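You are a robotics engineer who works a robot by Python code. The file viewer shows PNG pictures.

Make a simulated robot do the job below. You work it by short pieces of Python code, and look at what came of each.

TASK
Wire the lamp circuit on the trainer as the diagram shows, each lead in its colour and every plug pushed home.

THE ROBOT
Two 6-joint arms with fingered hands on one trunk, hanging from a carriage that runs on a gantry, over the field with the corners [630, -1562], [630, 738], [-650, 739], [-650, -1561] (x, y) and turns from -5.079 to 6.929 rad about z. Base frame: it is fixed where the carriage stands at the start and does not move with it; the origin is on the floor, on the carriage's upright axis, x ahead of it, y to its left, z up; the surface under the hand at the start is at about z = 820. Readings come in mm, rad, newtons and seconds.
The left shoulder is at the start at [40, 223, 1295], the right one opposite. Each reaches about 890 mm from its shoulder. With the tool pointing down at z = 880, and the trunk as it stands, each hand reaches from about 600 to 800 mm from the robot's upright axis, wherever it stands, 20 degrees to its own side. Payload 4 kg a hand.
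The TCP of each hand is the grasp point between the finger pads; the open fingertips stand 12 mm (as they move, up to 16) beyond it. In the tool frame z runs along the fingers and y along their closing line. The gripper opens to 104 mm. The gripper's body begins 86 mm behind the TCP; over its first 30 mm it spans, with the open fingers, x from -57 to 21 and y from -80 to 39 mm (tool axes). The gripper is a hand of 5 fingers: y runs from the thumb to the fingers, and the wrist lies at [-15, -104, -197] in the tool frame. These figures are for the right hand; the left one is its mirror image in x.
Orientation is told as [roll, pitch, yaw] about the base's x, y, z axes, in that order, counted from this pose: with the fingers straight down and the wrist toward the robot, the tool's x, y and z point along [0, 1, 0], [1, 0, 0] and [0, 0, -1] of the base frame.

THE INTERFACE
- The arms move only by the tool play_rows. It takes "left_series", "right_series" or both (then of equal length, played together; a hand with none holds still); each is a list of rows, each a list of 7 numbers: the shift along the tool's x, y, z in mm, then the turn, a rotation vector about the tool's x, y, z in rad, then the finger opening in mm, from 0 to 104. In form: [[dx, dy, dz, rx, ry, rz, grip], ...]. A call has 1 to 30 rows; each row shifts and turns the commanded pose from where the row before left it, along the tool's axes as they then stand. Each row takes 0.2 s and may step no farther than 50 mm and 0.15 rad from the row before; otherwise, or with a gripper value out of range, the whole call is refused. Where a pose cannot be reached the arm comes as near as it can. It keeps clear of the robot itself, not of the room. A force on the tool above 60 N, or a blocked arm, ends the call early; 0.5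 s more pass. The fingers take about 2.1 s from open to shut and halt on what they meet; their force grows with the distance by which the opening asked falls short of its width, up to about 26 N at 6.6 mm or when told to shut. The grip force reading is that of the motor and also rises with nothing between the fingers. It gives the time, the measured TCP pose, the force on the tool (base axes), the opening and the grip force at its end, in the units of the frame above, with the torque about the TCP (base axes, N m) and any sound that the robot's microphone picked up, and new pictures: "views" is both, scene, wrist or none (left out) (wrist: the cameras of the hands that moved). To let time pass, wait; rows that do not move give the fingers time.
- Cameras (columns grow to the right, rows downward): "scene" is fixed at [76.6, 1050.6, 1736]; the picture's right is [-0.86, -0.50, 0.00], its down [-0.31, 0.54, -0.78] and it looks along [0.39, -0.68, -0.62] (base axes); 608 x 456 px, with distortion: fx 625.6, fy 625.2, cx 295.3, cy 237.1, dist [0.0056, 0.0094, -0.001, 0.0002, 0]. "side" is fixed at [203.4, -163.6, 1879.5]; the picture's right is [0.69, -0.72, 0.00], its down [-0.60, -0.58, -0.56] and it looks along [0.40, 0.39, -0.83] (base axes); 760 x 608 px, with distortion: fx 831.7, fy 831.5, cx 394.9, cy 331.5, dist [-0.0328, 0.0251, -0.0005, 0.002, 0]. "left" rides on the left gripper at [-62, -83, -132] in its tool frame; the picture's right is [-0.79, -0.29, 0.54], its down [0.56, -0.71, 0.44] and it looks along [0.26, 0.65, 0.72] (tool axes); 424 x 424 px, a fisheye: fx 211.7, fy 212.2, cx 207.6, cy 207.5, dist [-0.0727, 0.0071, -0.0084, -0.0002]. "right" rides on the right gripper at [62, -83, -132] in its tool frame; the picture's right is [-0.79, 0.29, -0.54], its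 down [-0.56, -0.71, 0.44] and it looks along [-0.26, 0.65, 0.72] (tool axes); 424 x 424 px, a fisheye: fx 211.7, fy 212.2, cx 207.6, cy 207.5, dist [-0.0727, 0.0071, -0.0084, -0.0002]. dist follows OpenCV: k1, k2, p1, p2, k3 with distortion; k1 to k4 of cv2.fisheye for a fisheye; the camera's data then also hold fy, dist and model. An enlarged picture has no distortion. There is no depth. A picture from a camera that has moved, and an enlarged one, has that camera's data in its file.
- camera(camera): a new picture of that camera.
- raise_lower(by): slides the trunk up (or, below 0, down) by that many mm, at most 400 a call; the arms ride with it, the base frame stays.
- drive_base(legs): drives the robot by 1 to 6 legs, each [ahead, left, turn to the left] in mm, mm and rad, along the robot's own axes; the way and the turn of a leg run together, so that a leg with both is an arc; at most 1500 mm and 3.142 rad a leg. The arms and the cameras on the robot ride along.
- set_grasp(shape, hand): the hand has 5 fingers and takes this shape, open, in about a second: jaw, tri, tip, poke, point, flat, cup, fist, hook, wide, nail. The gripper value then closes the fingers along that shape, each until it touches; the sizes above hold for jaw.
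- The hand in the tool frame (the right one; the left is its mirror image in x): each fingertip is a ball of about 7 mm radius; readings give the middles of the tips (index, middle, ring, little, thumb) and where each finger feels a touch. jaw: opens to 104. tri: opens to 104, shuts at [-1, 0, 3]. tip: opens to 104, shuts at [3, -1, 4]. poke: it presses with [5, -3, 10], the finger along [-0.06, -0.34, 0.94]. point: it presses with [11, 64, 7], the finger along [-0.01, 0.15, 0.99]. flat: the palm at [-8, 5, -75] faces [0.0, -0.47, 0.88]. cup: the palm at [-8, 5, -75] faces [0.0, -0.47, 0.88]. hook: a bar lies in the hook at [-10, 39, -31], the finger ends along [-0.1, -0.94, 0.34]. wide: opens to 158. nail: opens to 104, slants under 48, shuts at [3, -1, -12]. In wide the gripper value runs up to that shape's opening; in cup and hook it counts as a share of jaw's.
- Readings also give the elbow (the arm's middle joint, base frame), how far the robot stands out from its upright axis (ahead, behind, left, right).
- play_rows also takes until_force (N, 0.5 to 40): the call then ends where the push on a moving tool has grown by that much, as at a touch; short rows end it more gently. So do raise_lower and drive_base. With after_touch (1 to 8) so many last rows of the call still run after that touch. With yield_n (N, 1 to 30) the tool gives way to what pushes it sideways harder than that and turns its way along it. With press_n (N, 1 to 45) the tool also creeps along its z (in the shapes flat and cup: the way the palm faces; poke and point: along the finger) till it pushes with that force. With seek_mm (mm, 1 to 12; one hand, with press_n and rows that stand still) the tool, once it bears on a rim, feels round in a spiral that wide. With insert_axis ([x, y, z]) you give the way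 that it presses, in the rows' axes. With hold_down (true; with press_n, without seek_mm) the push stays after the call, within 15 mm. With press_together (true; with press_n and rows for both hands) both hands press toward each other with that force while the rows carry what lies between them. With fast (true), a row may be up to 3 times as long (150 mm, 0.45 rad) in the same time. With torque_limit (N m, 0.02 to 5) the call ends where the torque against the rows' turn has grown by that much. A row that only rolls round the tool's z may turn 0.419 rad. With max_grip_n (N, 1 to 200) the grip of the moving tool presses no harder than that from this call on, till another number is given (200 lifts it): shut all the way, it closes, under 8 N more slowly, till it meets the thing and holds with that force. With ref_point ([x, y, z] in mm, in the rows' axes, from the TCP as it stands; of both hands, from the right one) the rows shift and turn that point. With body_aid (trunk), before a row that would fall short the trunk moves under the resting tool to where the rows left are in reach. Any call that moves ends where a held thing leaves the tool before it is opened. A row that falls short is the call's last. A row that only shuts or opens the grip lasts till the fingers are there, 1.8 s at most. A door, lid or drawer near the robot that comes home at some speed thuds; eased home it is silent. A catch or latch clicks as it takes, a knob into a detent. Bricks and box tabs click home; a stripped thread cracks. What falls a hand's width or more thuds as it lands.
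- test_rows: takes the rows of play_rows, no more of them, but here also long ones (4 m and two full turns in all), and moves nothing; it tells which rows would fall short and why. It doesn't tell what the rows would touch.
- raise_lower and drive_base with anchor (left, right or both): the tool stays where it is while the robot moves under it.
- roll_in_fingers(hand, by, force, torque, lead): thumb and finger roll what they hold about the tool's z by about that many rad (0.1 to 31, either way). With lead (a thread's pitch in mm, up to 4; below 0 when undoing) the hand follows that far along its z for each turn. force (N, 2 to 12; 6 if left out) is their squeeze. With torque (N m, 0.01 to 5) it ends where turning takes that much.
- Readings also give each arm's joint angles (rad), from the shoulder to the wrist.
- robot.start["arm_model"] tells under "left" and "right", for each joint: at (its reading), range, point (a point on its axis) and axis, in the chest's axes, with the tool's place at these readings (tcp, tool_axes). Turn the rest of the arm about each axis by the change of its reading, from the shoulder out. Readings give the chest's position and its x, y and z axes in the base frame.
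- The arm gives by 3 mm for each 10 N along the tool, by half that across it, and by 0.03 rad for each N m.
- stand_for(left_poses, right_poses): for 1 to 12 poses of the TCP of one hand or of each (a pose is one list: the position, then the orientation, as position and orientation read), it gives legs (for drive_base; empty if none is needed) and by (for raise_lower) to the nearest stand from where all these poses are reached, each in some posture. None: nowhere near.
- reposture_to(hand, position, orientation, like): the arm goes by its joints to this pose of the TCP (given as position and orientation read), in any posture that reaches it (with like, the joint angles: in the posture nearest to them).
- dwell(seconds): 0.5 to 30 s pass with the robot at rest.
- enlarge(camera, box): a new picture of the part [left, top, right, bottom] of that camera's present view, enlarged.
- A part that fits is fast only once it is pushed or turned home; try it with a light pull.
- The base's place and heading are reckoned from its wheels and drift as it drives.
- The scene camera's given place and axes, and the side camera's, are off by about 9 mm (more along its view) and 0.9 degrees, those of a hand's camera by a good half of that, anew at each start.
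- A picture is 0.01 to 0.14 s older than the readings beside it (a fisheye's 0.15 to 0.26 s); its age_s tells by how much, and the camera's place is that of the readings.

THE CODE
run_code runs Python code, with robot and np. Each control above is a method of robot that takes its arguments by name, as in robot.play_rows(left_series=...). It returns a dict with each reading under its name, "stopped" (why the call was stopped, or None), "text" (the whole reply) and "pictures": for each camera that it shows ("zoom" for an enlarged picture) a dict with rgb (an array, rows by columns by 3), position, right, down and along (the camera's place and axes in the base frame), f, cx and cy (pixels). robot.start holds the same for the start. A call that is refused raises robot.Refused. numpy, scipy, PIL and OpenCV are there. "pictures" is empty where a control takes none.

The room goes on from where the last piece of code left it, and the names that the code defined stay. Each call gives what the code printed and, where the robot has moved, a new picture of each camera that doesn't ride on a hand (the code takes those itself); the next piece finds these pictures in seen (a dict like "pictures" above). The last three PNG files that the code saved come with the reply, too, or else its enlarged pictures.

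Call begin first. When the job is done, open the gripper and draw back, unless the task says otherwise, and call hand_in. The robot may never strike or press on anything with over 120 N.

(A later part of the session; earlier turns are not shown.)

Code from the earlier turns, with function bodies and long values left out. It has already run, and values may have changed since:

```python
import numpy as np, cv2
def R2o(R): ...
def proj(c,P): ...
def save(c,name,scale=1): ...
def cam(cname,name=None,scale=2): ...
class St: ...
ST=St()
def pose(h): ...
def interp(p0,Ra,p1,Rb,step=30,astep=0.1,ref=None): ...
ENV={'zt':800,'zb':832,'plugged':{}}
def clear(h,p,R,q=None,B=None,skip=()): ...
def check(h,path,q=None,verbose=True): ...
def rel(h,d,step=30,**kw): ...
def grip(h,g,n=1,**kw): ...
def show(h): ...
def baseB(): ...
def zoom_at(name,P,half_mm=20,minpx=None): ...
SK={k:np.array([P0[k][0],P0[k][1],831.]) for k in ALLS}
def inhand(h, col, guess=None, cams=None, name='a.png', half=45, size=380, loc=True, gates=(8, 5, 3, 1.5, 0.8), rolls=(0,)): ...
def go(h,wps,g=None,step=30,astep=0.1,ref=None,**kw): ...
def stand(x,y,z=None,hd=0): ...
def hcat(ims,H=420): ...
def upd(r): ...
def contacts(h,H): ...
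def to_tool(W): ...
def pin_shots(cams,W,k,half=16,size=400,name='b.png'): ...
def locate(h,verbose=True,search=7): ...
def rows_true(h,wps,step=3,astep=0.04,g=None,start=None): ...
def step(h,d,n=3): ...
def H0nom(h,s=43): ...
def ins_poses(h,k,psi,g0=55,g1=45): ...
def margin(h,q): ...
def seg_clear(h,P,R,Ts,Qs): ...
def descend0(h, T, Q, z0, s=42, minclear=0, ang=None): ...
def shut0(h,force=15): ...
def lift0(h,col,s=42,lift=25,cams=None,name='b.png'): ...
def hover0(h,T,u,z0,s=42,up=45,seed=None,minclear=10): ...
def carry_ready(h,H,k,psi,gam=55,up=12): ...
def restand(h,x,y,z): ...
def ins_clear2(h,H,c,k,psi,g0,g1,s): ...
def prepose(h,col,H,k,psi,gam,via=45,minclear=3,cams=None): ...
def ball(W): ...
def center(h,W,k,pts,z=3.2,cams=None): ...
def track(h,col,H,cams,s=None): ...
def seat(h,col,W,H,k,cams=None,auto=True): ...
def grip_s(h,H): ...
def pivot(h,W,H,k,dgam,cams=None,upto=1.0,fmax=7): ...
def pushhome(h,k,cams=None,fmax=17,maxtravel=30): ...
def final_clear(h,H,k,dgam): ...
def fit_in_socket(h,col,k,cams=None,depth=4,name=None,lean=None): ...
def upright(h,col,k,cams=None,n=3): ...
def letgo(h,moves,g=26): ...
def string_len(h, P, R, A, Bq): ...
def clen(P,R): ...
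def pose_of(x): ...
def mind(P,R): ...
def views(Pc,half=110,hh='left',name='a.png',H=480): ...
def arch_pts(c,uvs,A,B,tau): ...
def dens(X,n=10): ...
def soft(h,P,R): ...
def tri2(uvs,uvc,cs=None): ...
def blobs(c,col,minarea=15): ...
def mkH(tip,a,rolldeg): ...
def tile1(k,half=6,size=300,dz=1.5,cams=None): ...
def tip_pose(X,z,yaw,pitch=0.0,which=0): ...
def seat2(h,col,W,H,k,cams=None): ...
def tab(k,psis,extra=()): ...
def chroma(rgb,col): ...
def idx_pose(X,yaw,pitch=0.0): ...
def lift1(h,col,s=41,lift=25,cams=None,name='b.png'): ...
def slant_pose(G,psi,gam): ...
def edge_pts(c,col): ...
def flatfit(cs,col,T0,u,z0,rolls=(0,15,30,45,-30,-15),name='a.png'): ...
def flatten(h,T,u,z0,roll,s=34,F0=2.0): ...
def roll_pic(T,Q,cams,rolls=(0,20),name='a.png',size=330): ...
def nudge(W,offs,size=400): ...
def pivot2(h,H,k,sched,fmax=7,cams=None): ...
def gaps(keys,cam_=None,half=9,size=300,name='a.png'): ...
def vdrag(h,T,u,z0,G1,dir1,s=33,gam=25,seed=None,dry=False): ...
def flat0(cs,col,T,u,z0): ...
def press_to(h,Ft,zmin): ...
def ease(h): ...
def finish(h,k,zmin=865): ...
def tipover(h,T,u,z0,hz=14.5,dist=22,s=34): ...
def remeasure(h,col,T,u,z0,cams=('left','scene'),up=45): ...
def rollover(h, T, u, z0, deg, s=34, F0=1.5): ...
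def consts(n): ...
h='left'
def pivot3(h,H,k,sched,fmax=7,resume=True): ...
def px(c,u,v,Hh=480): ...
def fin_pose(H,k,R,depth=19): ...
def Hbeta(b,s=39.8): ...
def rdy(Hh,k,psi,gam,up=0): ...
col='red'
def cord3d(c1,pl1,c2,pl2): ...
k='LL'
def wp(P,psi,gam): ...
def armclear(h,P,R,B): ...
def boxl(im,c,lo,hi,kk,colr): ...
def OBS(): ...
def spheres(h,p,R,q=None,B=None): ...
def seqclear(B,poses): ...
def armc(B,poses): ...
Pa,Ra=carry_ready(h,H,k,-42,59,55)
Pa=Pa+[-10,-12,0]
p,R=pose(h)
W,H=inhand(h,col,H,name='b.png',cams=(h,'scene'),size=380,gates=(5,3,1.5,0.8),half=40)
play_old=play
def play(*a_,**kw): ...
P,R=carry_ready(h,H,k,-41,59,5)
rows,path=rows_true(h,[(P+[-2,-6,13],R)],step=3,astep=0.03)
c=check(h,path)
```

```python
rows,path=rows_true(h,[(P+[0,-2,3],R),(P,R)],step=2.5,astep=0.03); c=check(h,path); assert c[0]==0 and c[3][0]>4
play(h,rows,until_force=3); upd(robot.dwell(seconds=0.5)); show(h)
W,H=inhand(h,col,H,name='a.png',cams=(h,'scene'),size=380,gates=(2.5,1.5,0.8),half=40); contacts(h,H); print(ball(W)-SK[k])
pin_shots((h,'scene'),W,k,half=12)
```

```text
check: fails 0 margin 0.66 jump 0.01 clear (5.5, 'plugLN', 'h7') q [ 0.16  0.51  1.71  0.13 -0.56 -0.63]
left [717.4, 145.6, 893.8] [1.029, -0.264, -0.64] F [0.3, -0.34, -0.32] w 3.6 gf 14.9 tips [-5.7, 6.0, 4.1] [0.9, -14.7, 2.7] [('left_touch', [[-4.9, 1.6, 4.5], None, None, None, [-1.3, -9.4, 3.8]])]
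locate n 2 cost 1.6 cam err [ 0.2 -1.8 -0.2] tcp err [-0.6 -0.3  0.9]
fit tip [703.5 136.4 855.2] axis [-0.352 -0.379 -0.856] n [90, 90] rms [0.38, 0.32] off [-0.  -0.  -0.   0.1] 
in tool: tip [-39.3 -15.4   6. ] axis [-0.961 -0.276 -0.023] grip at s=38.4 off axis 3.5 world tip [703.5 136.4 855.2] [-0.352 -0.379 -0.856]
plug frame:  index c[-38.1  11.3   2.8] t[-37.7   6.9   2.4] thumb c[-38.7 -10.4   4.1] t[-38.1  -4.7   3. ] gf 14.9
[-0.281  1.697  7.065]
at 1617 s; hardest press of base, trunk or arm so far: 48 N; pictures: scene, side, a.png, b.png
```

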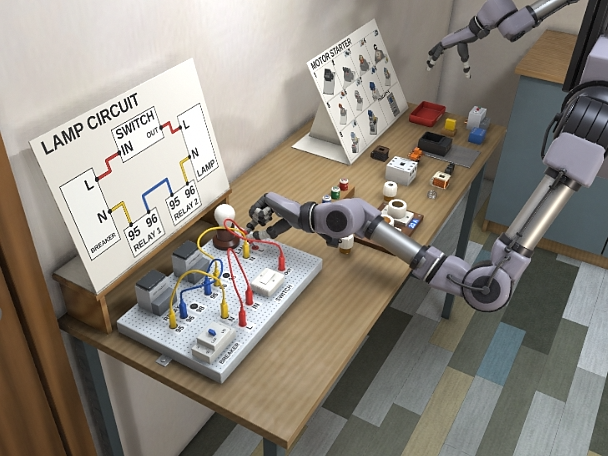

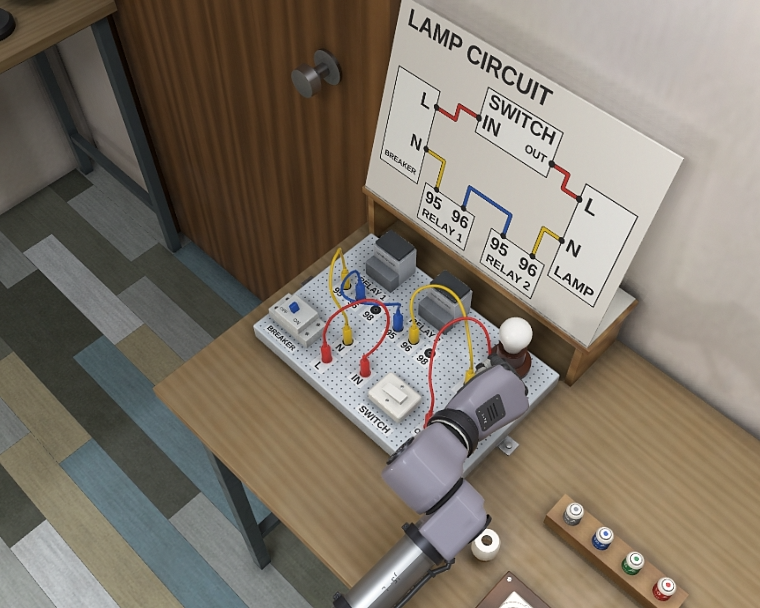

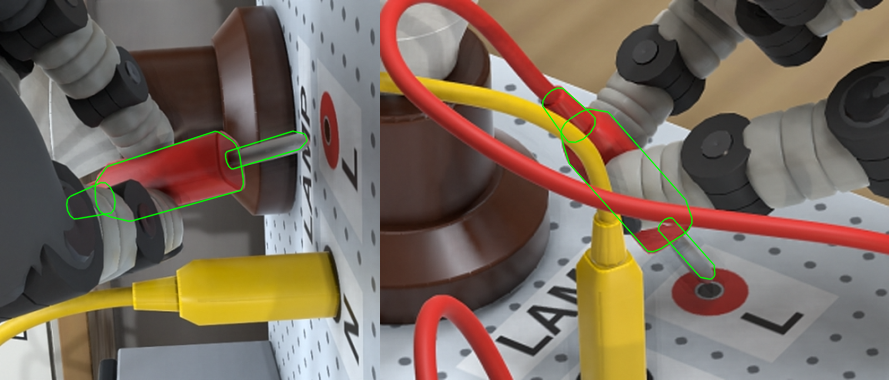

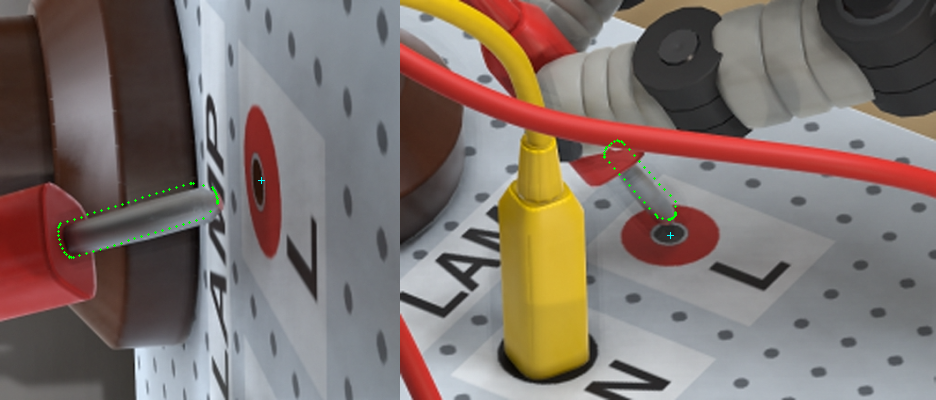

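```python
W=nudge(W,[(3,2),(0,0)]); H=to_tool(W); print(ball(W)-SK[k]); Hp=H
d=SK[k]+[0,0,4.0]-ball(W); F=step(h,d,3); W=(W[0]+d,W[1])
W,H=seat2(h,col,W,H,k,cams=(h,'scene')); print(ST.true[0]-pose(h)[0])
```

```text
tip moved [-0.1  0.1 -0.1]
[-0.352  1.79   6.927]
[[0.4, -0.4, 0.1], [0.0, -0.0, 0.1], [0.4, -0.4, 0.3], [0.3, -0.0, 0.7], [0.3, 0.3, 1.6], [0.9, 0.8, 2.6]]
probe [-1.3  0.   2.6]
locate n 1 cost 1.2 cam err [ 0.9 -1.  -0.9] tcp err [-1.  -2.3  0.5]
fit tip [703.3 133.8 847.8] axis [-0.366 -0.373 -0.853] n [91, 88] rms [0.31, 0.38] off [-0.1 -0.1 -0.   0.2] 
in tool: tip [-38.6 -15.2   6.2] axis [-0.957 -0.289 -0.03 ] grip at s=37.6 off axis 3.9 world tip [703.3 133.8 847.8] [-0.366 -0.373 -0.853]
plug frame:  index c[-37.6  11.    2.1] t[-36.7   7.1   2.4] thumb c[-37.7 -10.2   5.7] t[-38.1  -4.    4.8] gf 14.9
ball-socket [-0.4 -0.8 -0.4]
[-0.98  -2.273  0.475]
at 1624 s; hardest press of base, trunk or arm so far: 48 N; pictures: scene, side, b.png, a.png
```

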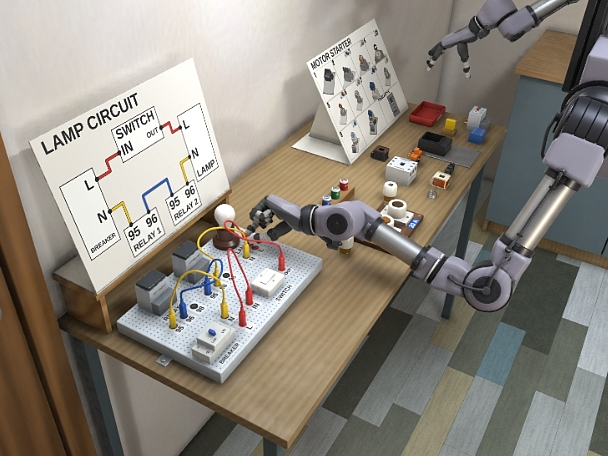

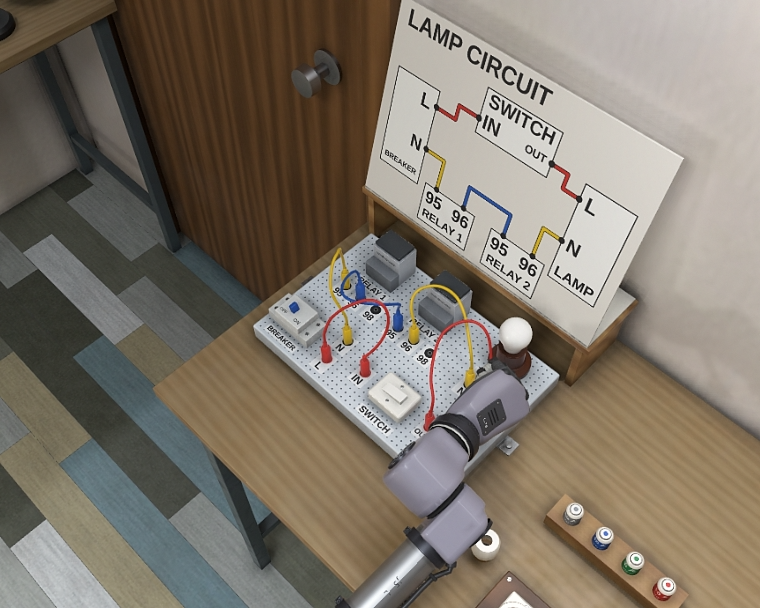

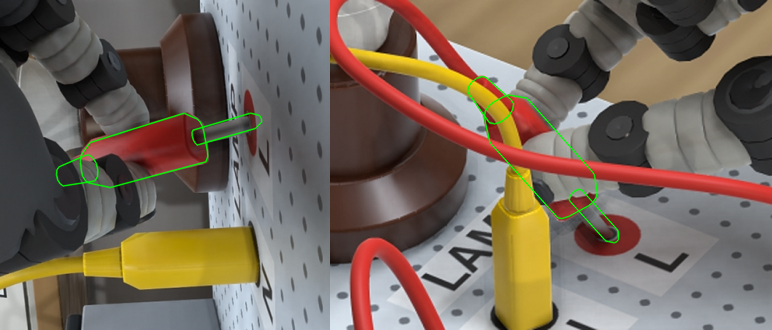

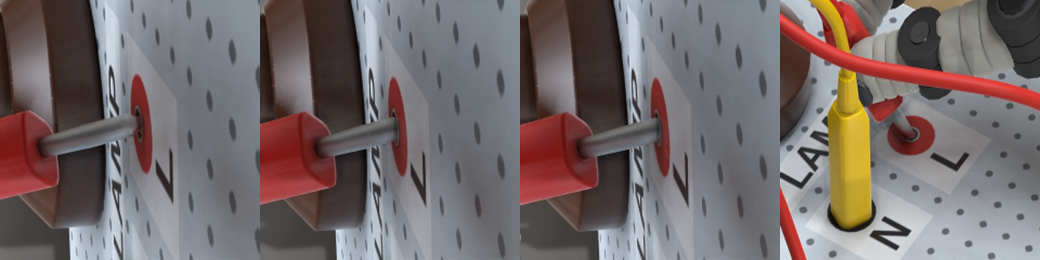

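```python
for dg in (0,4,8,12): print(dg,final_clear(h,H,k,dg))
```

```text
0 (True, array([ 0.1 ,  0.47,  1.73,  0.06, -0.53, -0.6 ]), [(12.8, 'board', 'h28'), (17.8, 'roll', 'h29'), (20.3, 'plugLN', 'h7')])
4 (True, array([ 0.12,  0.49,  1.75,  0.15, -0.61, -0.61]), [(13.6, 'board', 'h0'), (19.4, 'roll', 'h29'), (20.1, 'plugLN', 'h7')])
8 (True, array([ 0.14,  0.52,  1.76,  0.23, -0.69, -0.62]), [(13.9, 'board', 'h0'), (19.9, 'plugLN', 'h7'), (25.3, 'roll', 'h29')])
12 (True, array([ 0.17,  0.54,  1.77,  0.3 , -0.77, -0.61]), [(14.1, 'board', 'h0'), (19.7, 'plugLN', 'h7'), (25.5, 'lampbase', 'h0')])
at 1624 s; hardest press of base, trunk or arm so far: 48 N; pictures: none, as the robot has not moved
```

```python
pivot3(h,H,k,[(64,0),(70,0),(76,0),(81,1),(86,2),(90,4)],resume=False)
T,Q=fit_in_socket(h,col,k,cams=(h,'scene'),depth=6,name='b.png')[:2]; H2=to_tool((T,Q)); contacts(h,H2)
views([600,80,880],150,hh=None)
```

```text
start incl 59 L 34.9 s 37.6
check: fails 0 margin 0.64 jump 0.04 clear (9.9, 'plugLN', 'h7') q [ 0.13  0.51  1.78  0.16 -0.64 -0.61]
  incl 64 [1.49 1.08 2.99] 15.2 3.6
  incl 70 [0.84 0.22 2.38] 15.5 3.5
  incl 76 [0.35 0.64 2.84] 15.2 3.5
  incl 81 [1.37 0.24 3.45] 14.6 3.5
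  incl 86 [0.9  0.56 3.41] 14.5 3.6
  incl 90 [1.3  0.36 2.49] 15.0 3.8
  in socket: depth 5.8 lean deg [1.8 0.6] score 148
plug frame:  index c[-38.   10.9   2.3] t[-37.3   6.7   2.5] thumb c[-38.4 -10.2   6.5] t[-38.   -4.5   5.5] gf 15.0
at 1630 s; hardest press of base, trunk or arm so far: 48 N; pictures: scene, side, b.png, a.png
```

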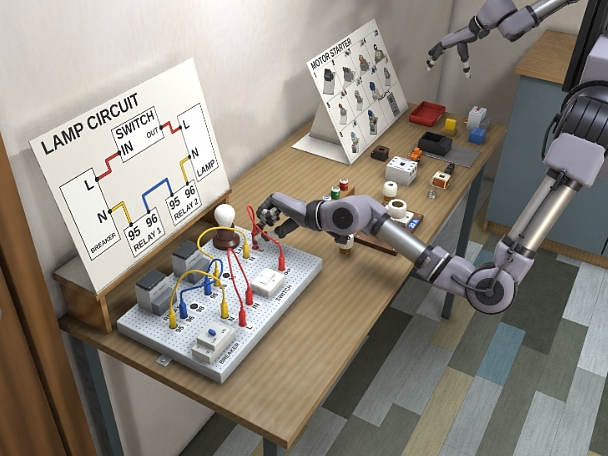

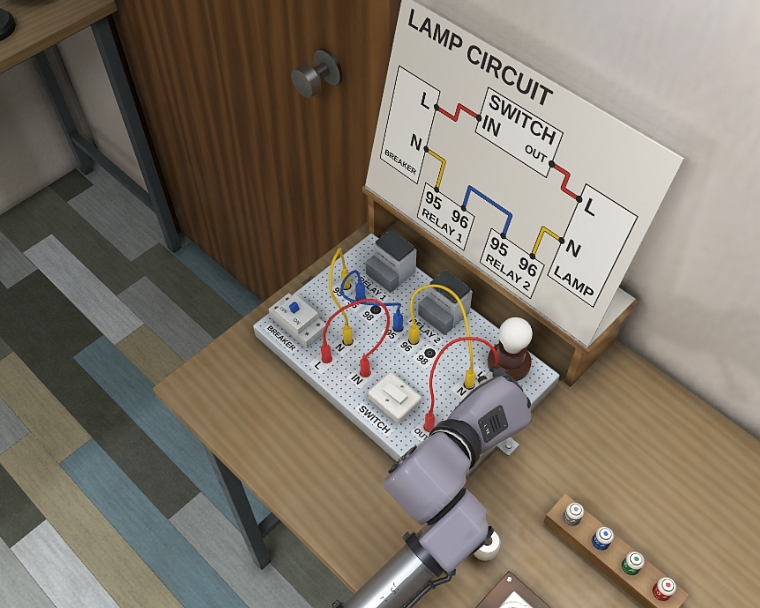

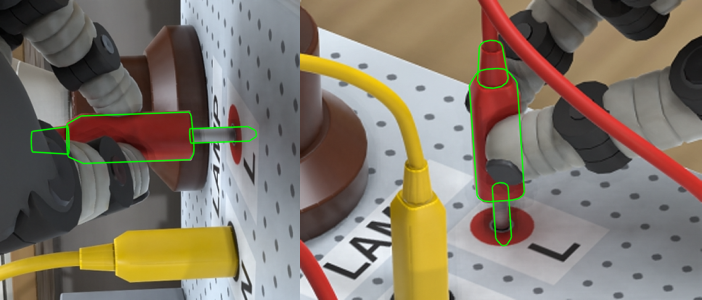

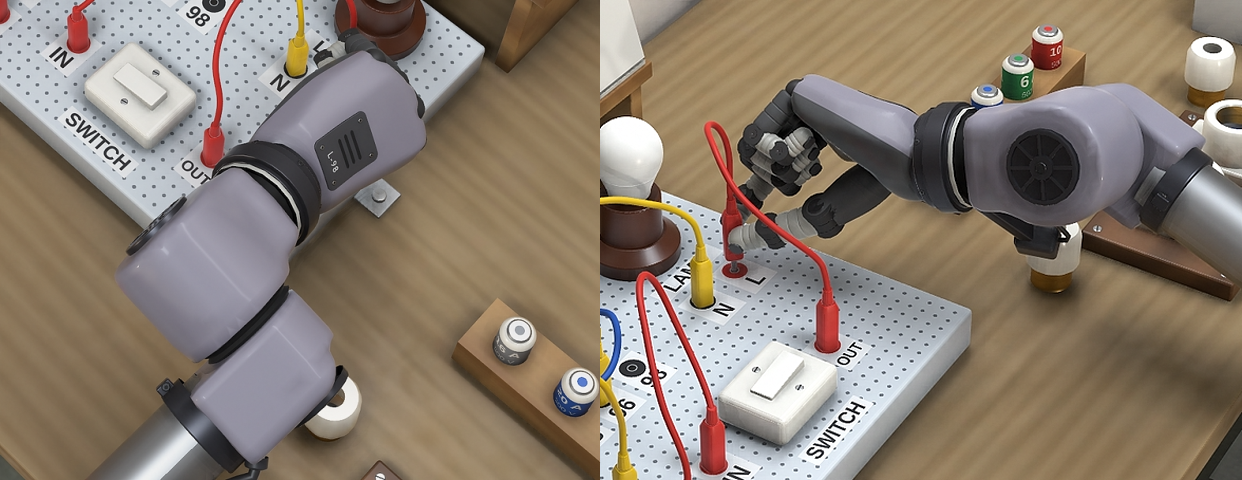

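```python
print(step(h,[-0.8,-0.3,-0.6])); p,R=pose(h); cl=clear(h,p+[0,0,-17],R); ac=armc(baseB(),[(p+[0,0,-17],R)])[0]; print(p,cl[:4],ac); assert cl[0][0]>5 and ac[0]>12
pushhome(h,k,cams=(h,'scene'),maxtravel=21)
```

```text
[1.43 0.75 2.52]
[703.9 132.2 886.2] [(7.1, 'board', 'h0'), (18.2, 'plugLN', 'h7'), (19.8, 'roll', 'h29'), (24.5, 'lampbase', 'h0')] (31.1, 'roll', 'hous')
heard snap
snap True travel 16.2 [[-2.1, 0.5, 7.8], [-0.2, -0.4, 7.8], [0.0, 0.4, 8.4], [-2.1, 0.1, 10.7], [-0.8, -0.3, 12.1], [0.2, -0.6, 9.6]] gf 15.1
after [ 0.64 -0.71 10.79]
at 1641 s; hardest press of base, trunk or arm so far: 48 N; pictures: scene, side, a.png
```

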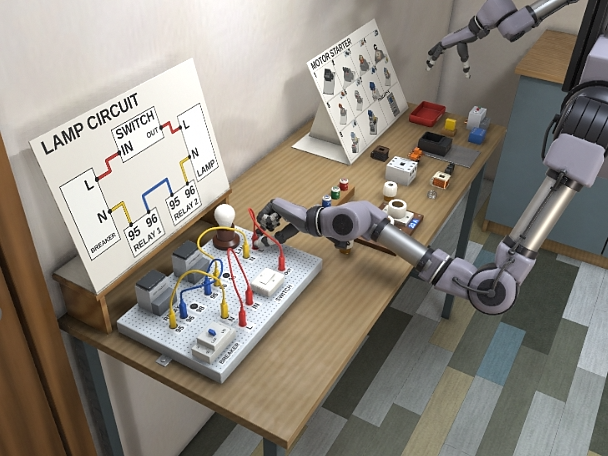

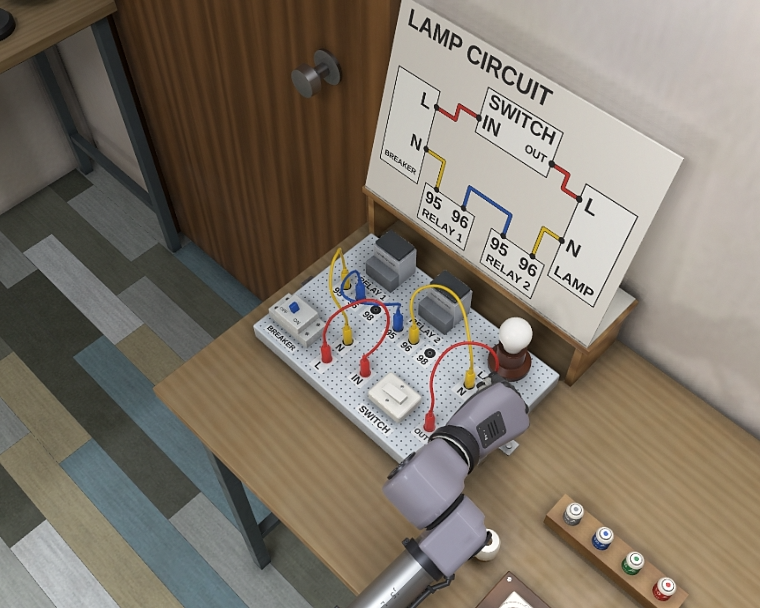

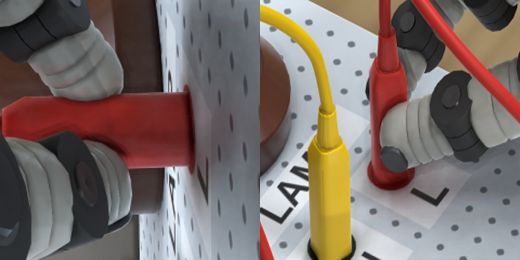

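```python
p,R=pose(h); print(p); finish(h,k,zmin=p[2]-3.0); p,R=pose(h); print(p,np.round(R[:,2],2))
moves=[list(-R[:,2]*7+[0,0,4]),list(-R[:,2]*18+[0,0,14]),list(-R[:,2]*32+[0,0,30])]
ST.grip[h],g0=20,ST.grip[h]
for m in [[0,0,0]]+moves: print(clear(h,p+np.array(m,float),R)[:3],armc(baseB(),[(p+np.array(m,float),R)])[0])
ST.grip[h]=g0
```

```text
[704.3 129.6 873.7]
pressed [-0.9  0.1 12.9] z 873.4
pull [ 0.86  0.32 -4.19]
pressed [-1.2 -0.5 13. ] z 873.4
[702.8 132.2 874.9] [ 0.59  0.59 -0.55]
[(12.1, 'board', 'h7'), (15.4, 'plugLN', 'h7'), (20.6, 'roll', 'h29')] (36.7, 'roll', 'hous')
[(19.5, 'roll', 'h29'), (20.0, 'board', 'h7'), (20.5, 'plugLN', 'h7')] (44.6, 'roll', 'hous')
[(24.8, 'roll', 'h28'), (29.0, 'plugLN', 'h7'), (35.1, 'plugOUT', 'h10')] (60.5, 'table', 'fore')
[(40.7, 'roll', 'h28'), (41.8, 'plugLN', 'h7'), (46.5, 'plugOUT', 'h8')] (72.6, 'table', 'fore')
at 1658 s; hardest press of base, trunk or arm so far: 48 N; pictures: scene, side, b.png
```

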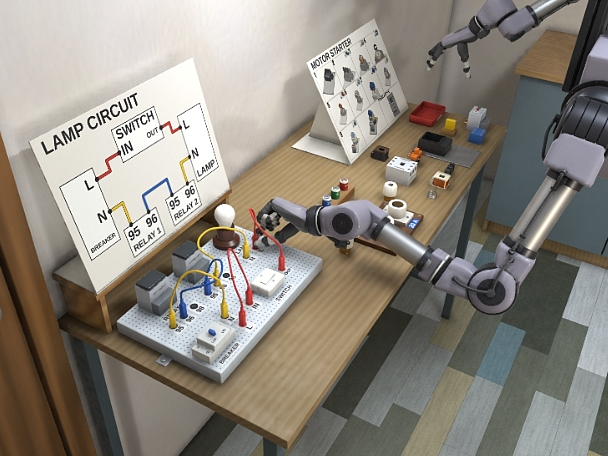

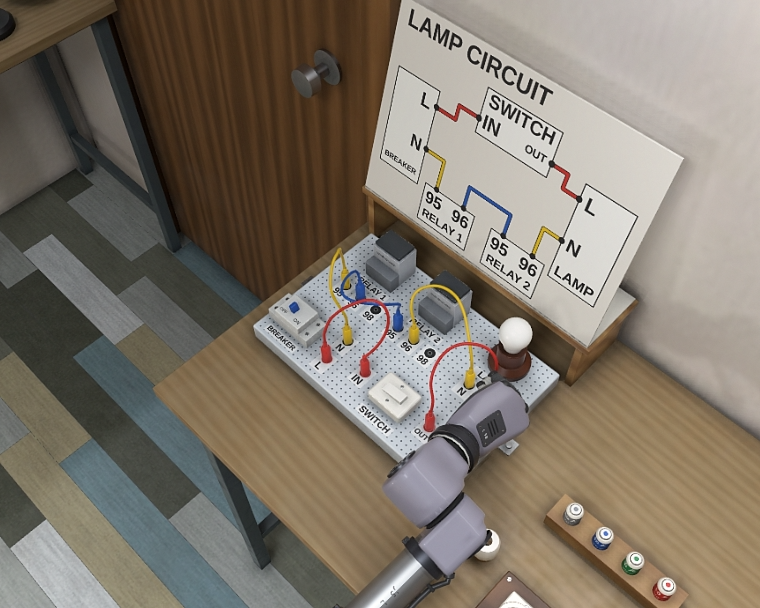

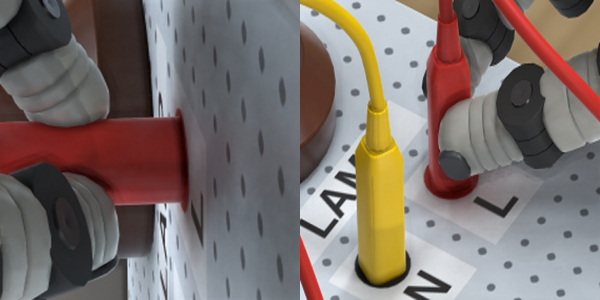

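```python
moves=[[-4,-5,8],[-9,-14,24],[-12,-28,46],[-12,-45,75]]
ST.grip[h],g0=20,ST.grip[h]
for m in moves:
    cl=clear(h,p+np.array(m,float),R); ac=armc(baseB(),[(p+np.array(m,float),R)])[0]; print(cl[:2],ac); assert cl[0][0]>12 and ac[0]>20
ST.grip[h]=g0
r=letgo(h,moves,g=20); ENV['plugged']['LL']=SK['LL']
views([660,200,880],170)
```

```text
[(18.7, 'roll', 'h29'), (20.1, 'board', 'h7')] (44.8, 'roll', 'hous')
[(22.6, 'roll', 'h28'), (31.5, 'plugLN', 'h7')] (58.4, 'table', 'fore')
[(36.3, 'roll', 'h28'), (46.8, 'plugLN', 'h7')] (64.5, 'table', 'fore')
[(63.9, 'roll', 'h28'), (71.1, 'lamp', 'h0')] (69.8, 'table', 'fore')
check: fails 0 margin 0.53 jump 0.02 clear (14.2, 'board', 'h7') q [ 0.17  0.45  1.98  0.11 -0.89 -0.61]
out [0.3, 0.3, 0.3]
at 1664 s; hardest press of base, trunk or arm so far: 48 N; pictures: scene, side, a.png
```

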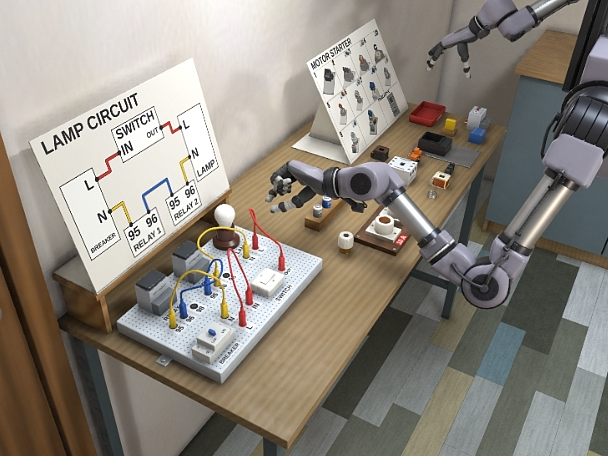

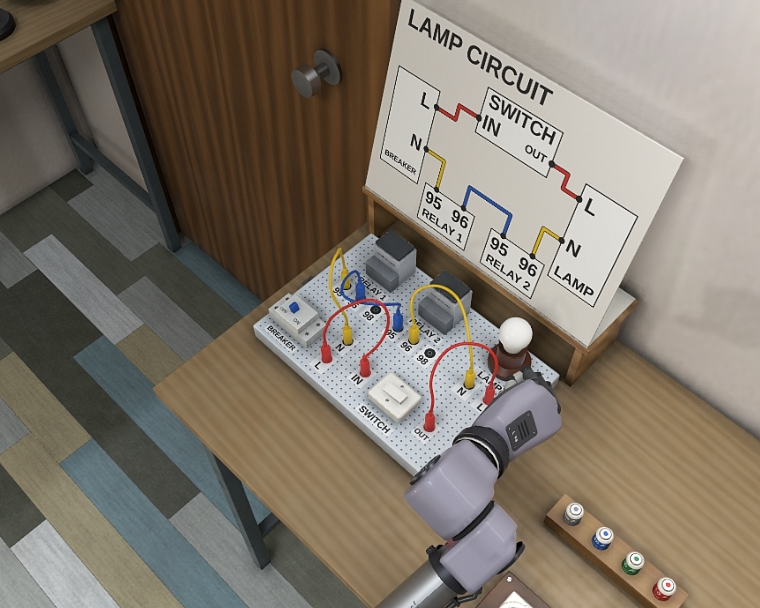

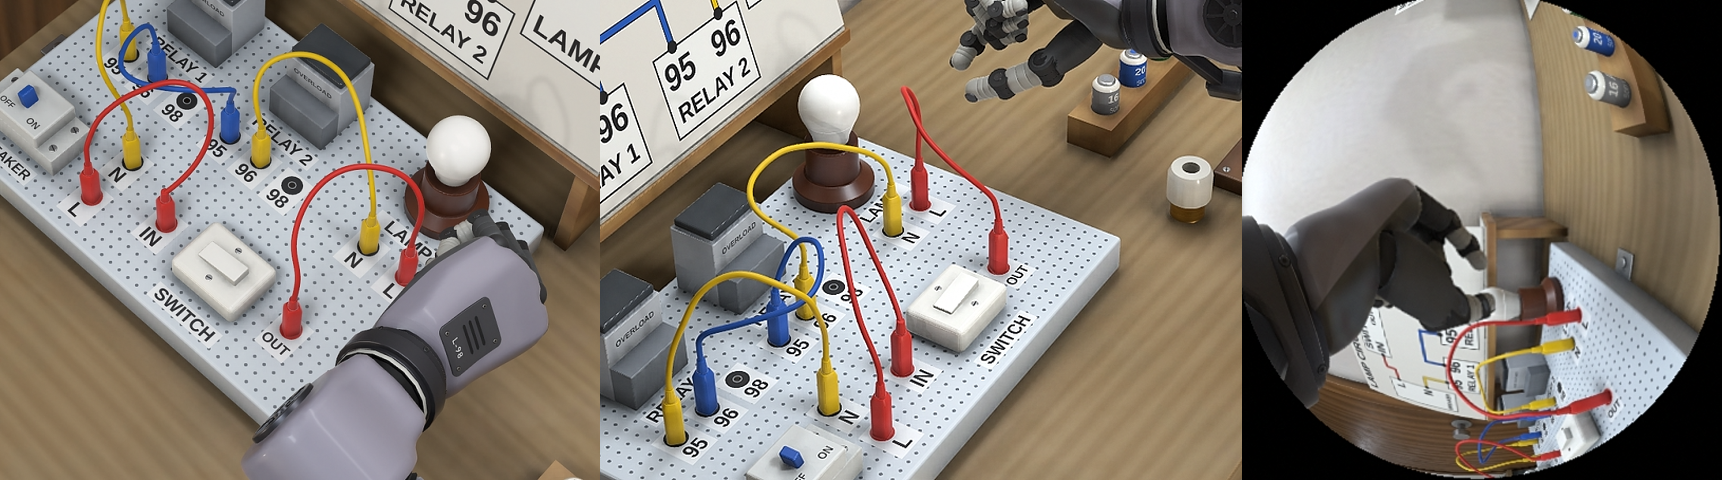

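```python
upd(robot.raise_lower(by=200.0)); print('leant' in ST.r['text']); stand(-20,-420,None) if False else None
upd(robot.drive_base(legs=[[-120,-60,0]])); print(baseB(),pose(h)[0],ST.r['right_position'])
keys=['BN','R1_95','R1_96','R2_95','R2_96','LN','BL','IN','OUT','LL']
rows_=[]
for n in ('scene','side'):
    ims=[]
    for k_ in keys:
        c=zoom_at(n,SK[k_]+[0,0,22],26); hh=520; kk=hh/c['rgb'].shape[0]; im=cv2.resize(c['rgb'],None,fx=kk,fy=kk,interpolation=cv2.INTER_CUBIC)
        for z_,r_ in ((0,9.0),(44,2.9)):
            X=SK[k_]+np.array([[r_*np.cos(t),r_*np.sin(t),z_] for t in np.linspace(0,2*np.pi,24)]); uv=(proj(c,X)+.5)*kk-.5
            for x in uv: cv2.circle(im,(int(round(x[0])),int(round(x[1]))),1,(0,255,0),-1)
        u0=int(((proj(c,SK[k_]+[0,0,22])+.5)*kk)[0]); im=im[:,max(0,u0-90):u0+90].copy(); cv2.putText(im,k_,(4,18),cv2.FONT_HERSHEY_SIMPLEX,0.6,(255,0,255),2); ims.append(im)
    save(np.hstack(ims),'a.png' if n=='scene' else 'b.png')
```

```text
False
(-20.5, -410.6, np.float64(0.005799934963979348), 1386.9) [ 570.6   27.5 1149.1] [467.8, -793.8, 1184.1]
at 1668 s; hardest press of base, trunk or arm so far: 48 N; pictures: scene, side, a.png, b.png
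```

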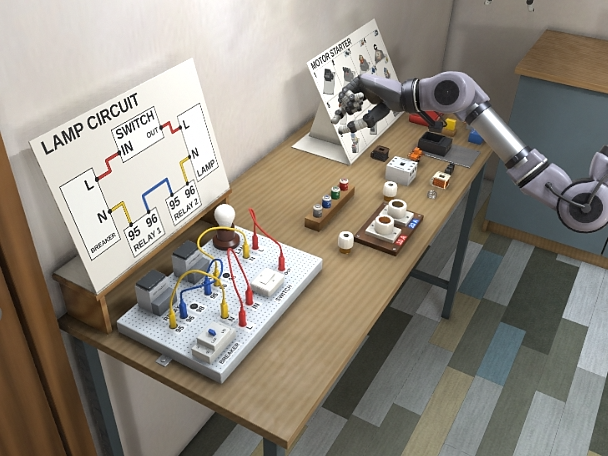

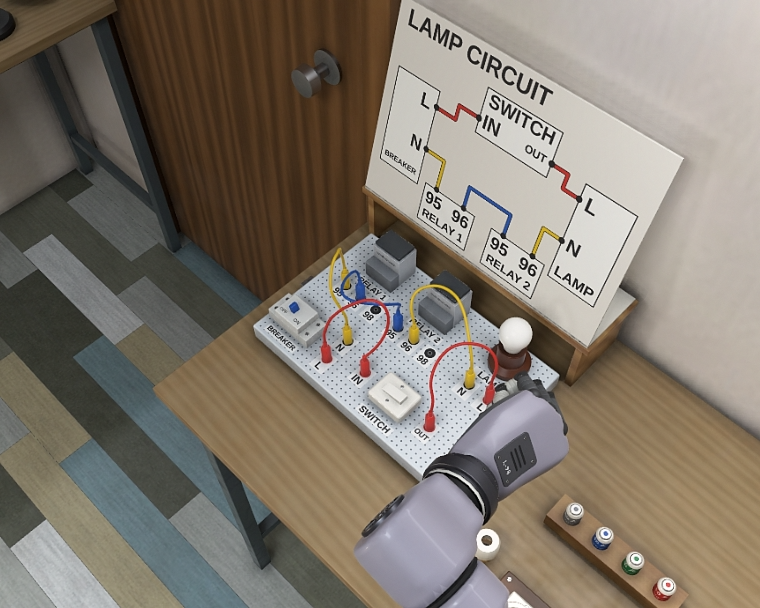

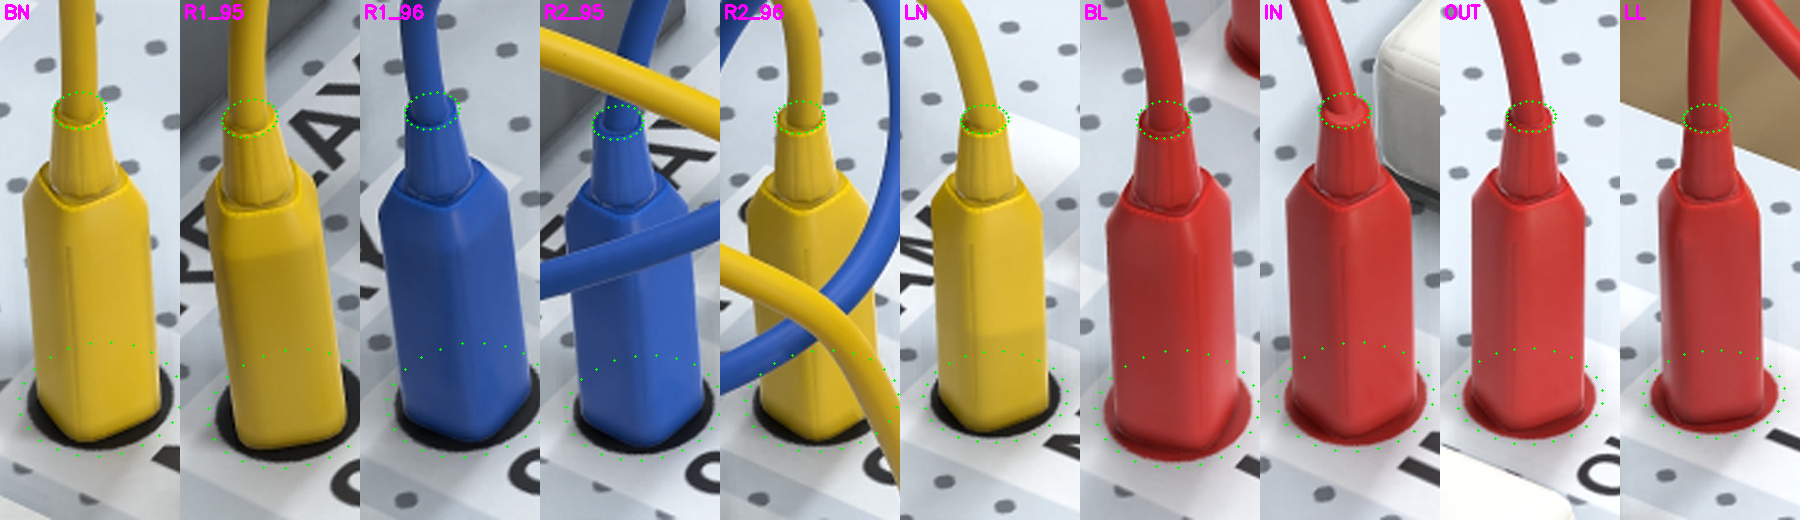

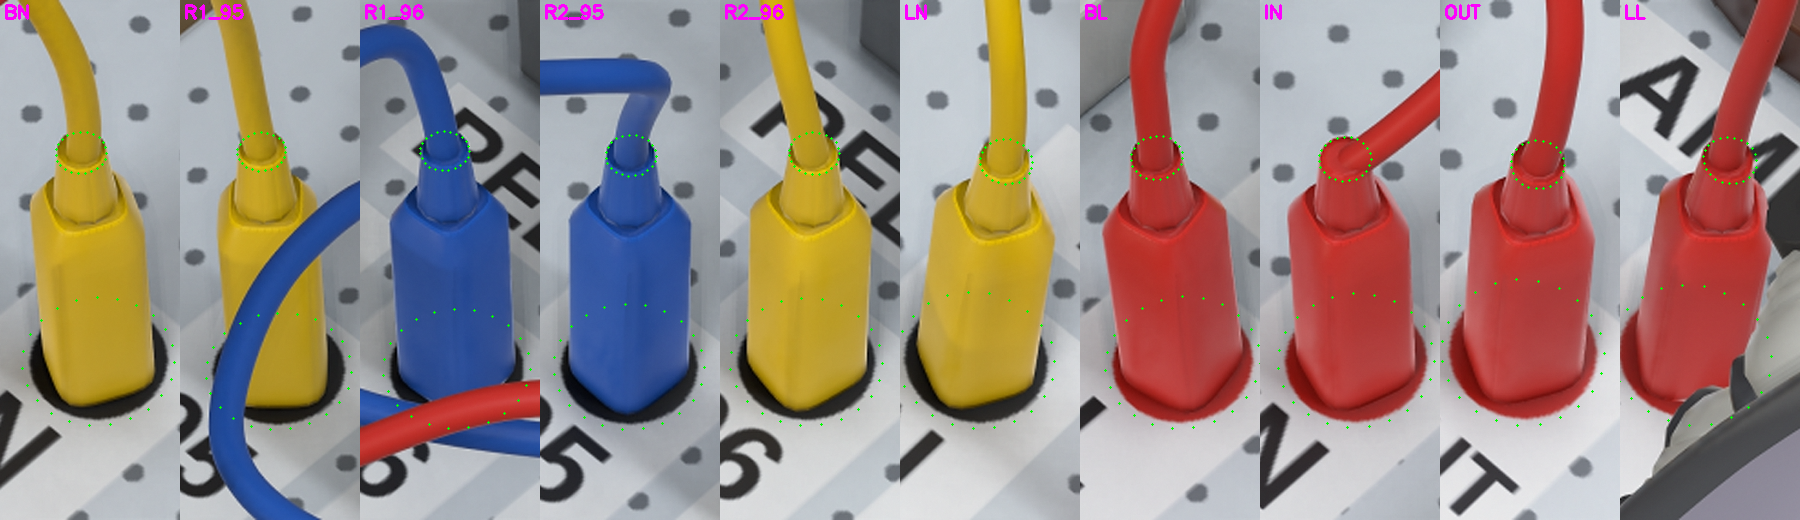

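```python
upd(robot.drive_base(legs=[[-180,-80,0]])); grip(h,100,8); upd(robot.dwell(seconds=2)); show(h); print('leant' in ST.r['text'])
st=robot.start['pictures']; out=[]
for n in ('scene','side'):
    now=cam(n)['rgb']; out.append(hcat([st[n]['rgb'],now],560))
save(out[0],'a.png'); save(out[1],'b.png')
save(hcat([zoom_at('side',np.array([690,280,880.]),175)['rgb'],robot.enlarge(camera='side',box=[350,0,700,350])['pictures']['zoom']['rgb']],760),'c.png')
```

```text
left [393.4, -53.5, 1148.5] [0.961, -0.251, -0.623] F [0.04, -0.05, 0.0] w 99.8 gf 0.1 tips [-10.8, 56.1, 4.1] [0.0, -57.9, 2.0] []
False
at 1675 s; hardest press of base, trunk or arm so far: 48 N; pictures: scene, side, a.png, b.png, c.png
```

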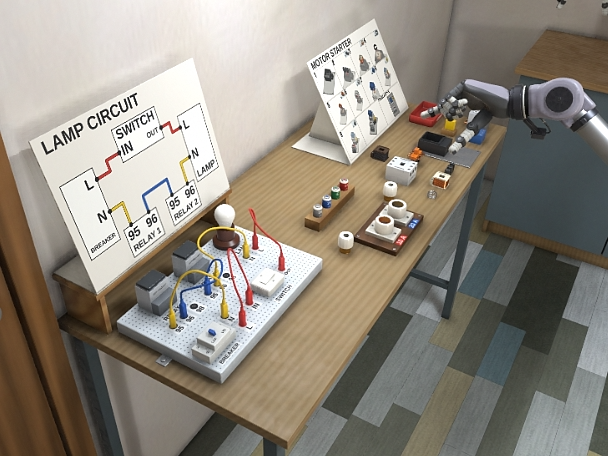

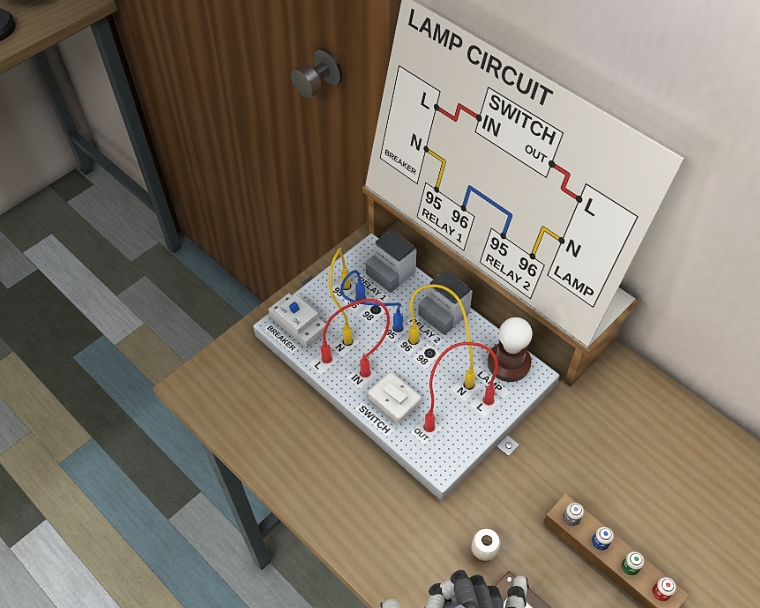

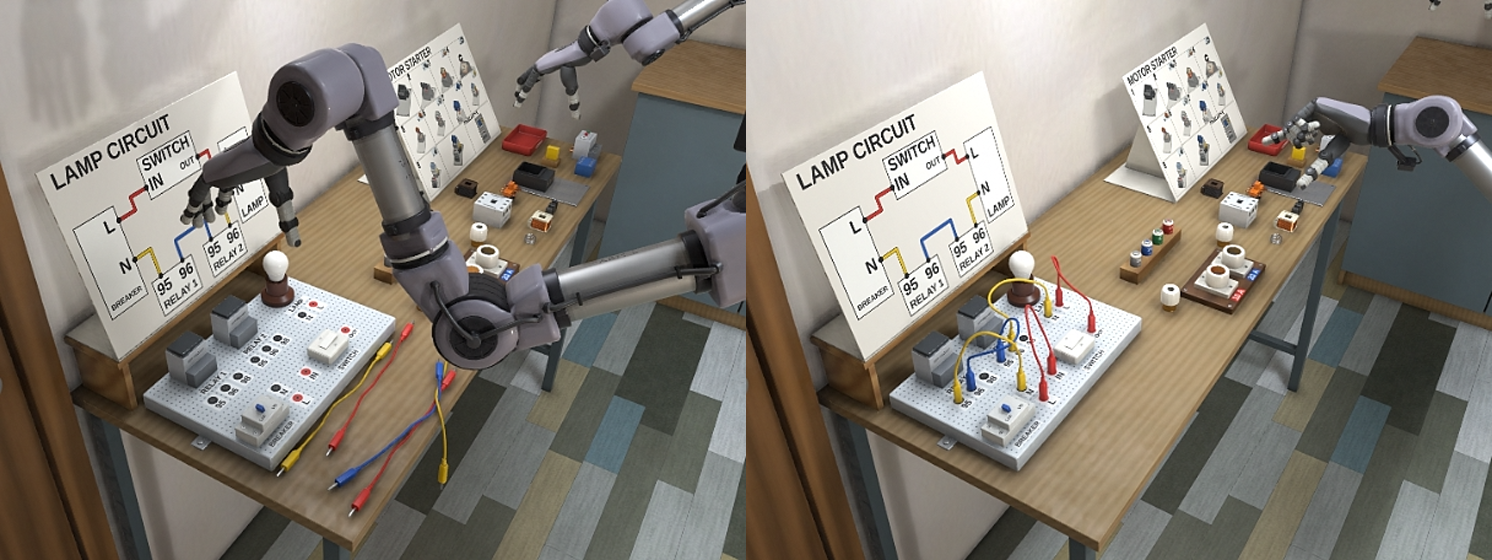

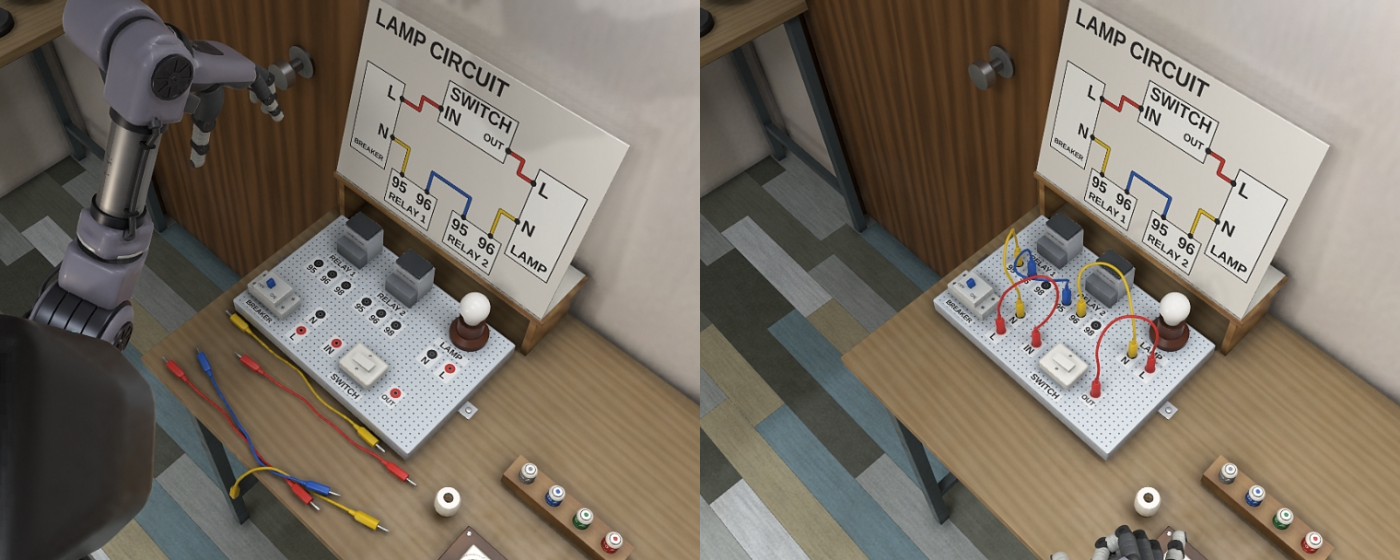

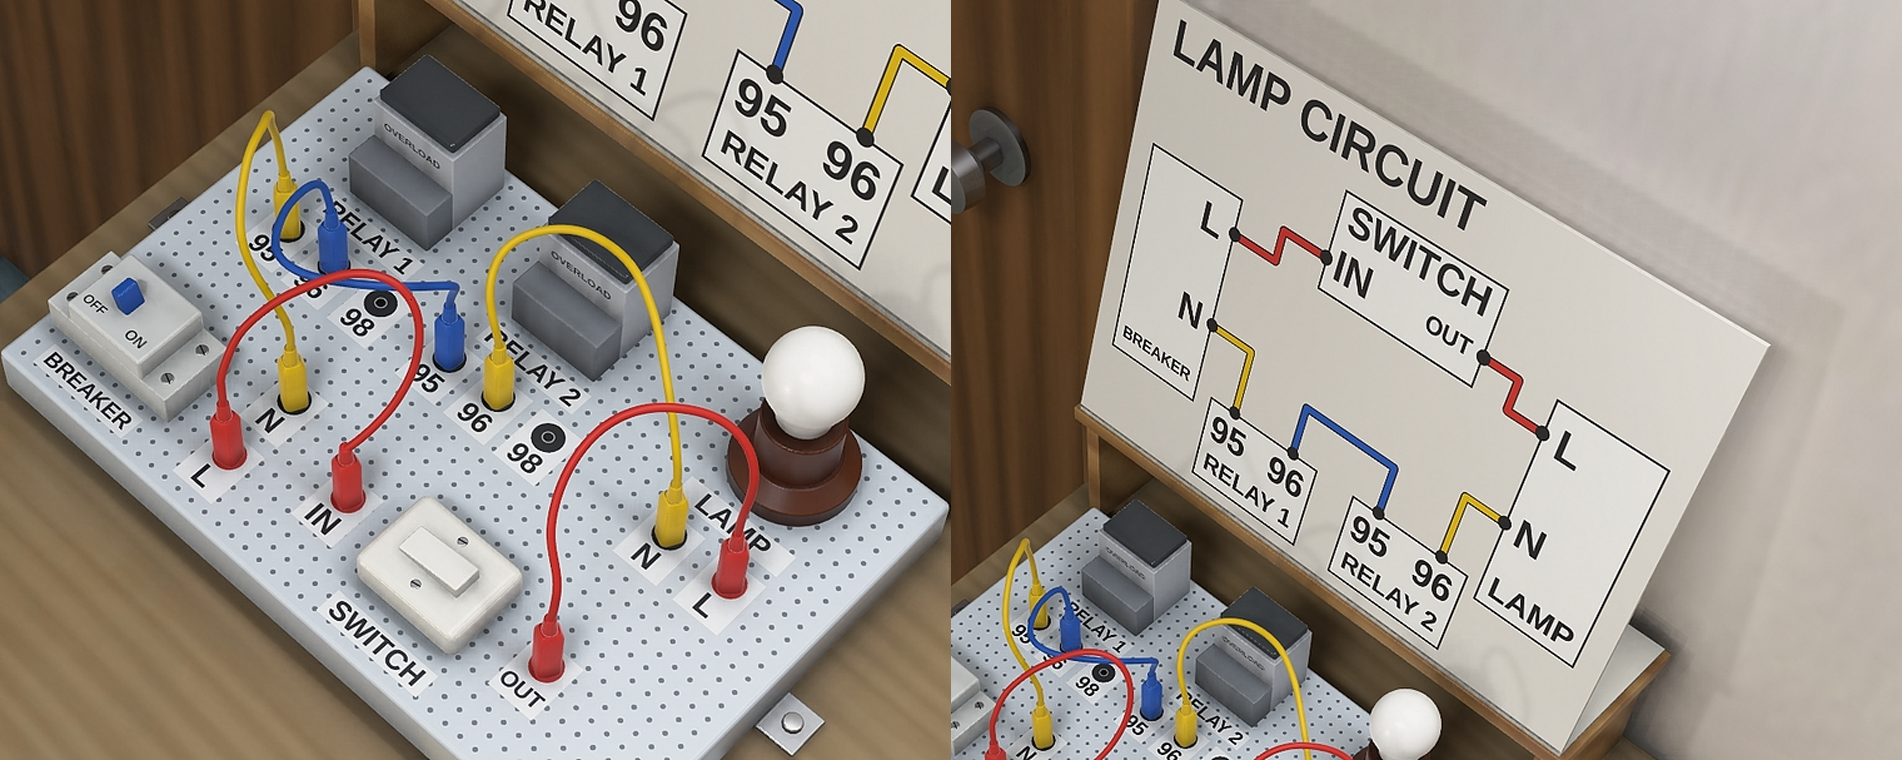

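Request:
hand_in()

```text
Handed in.
```

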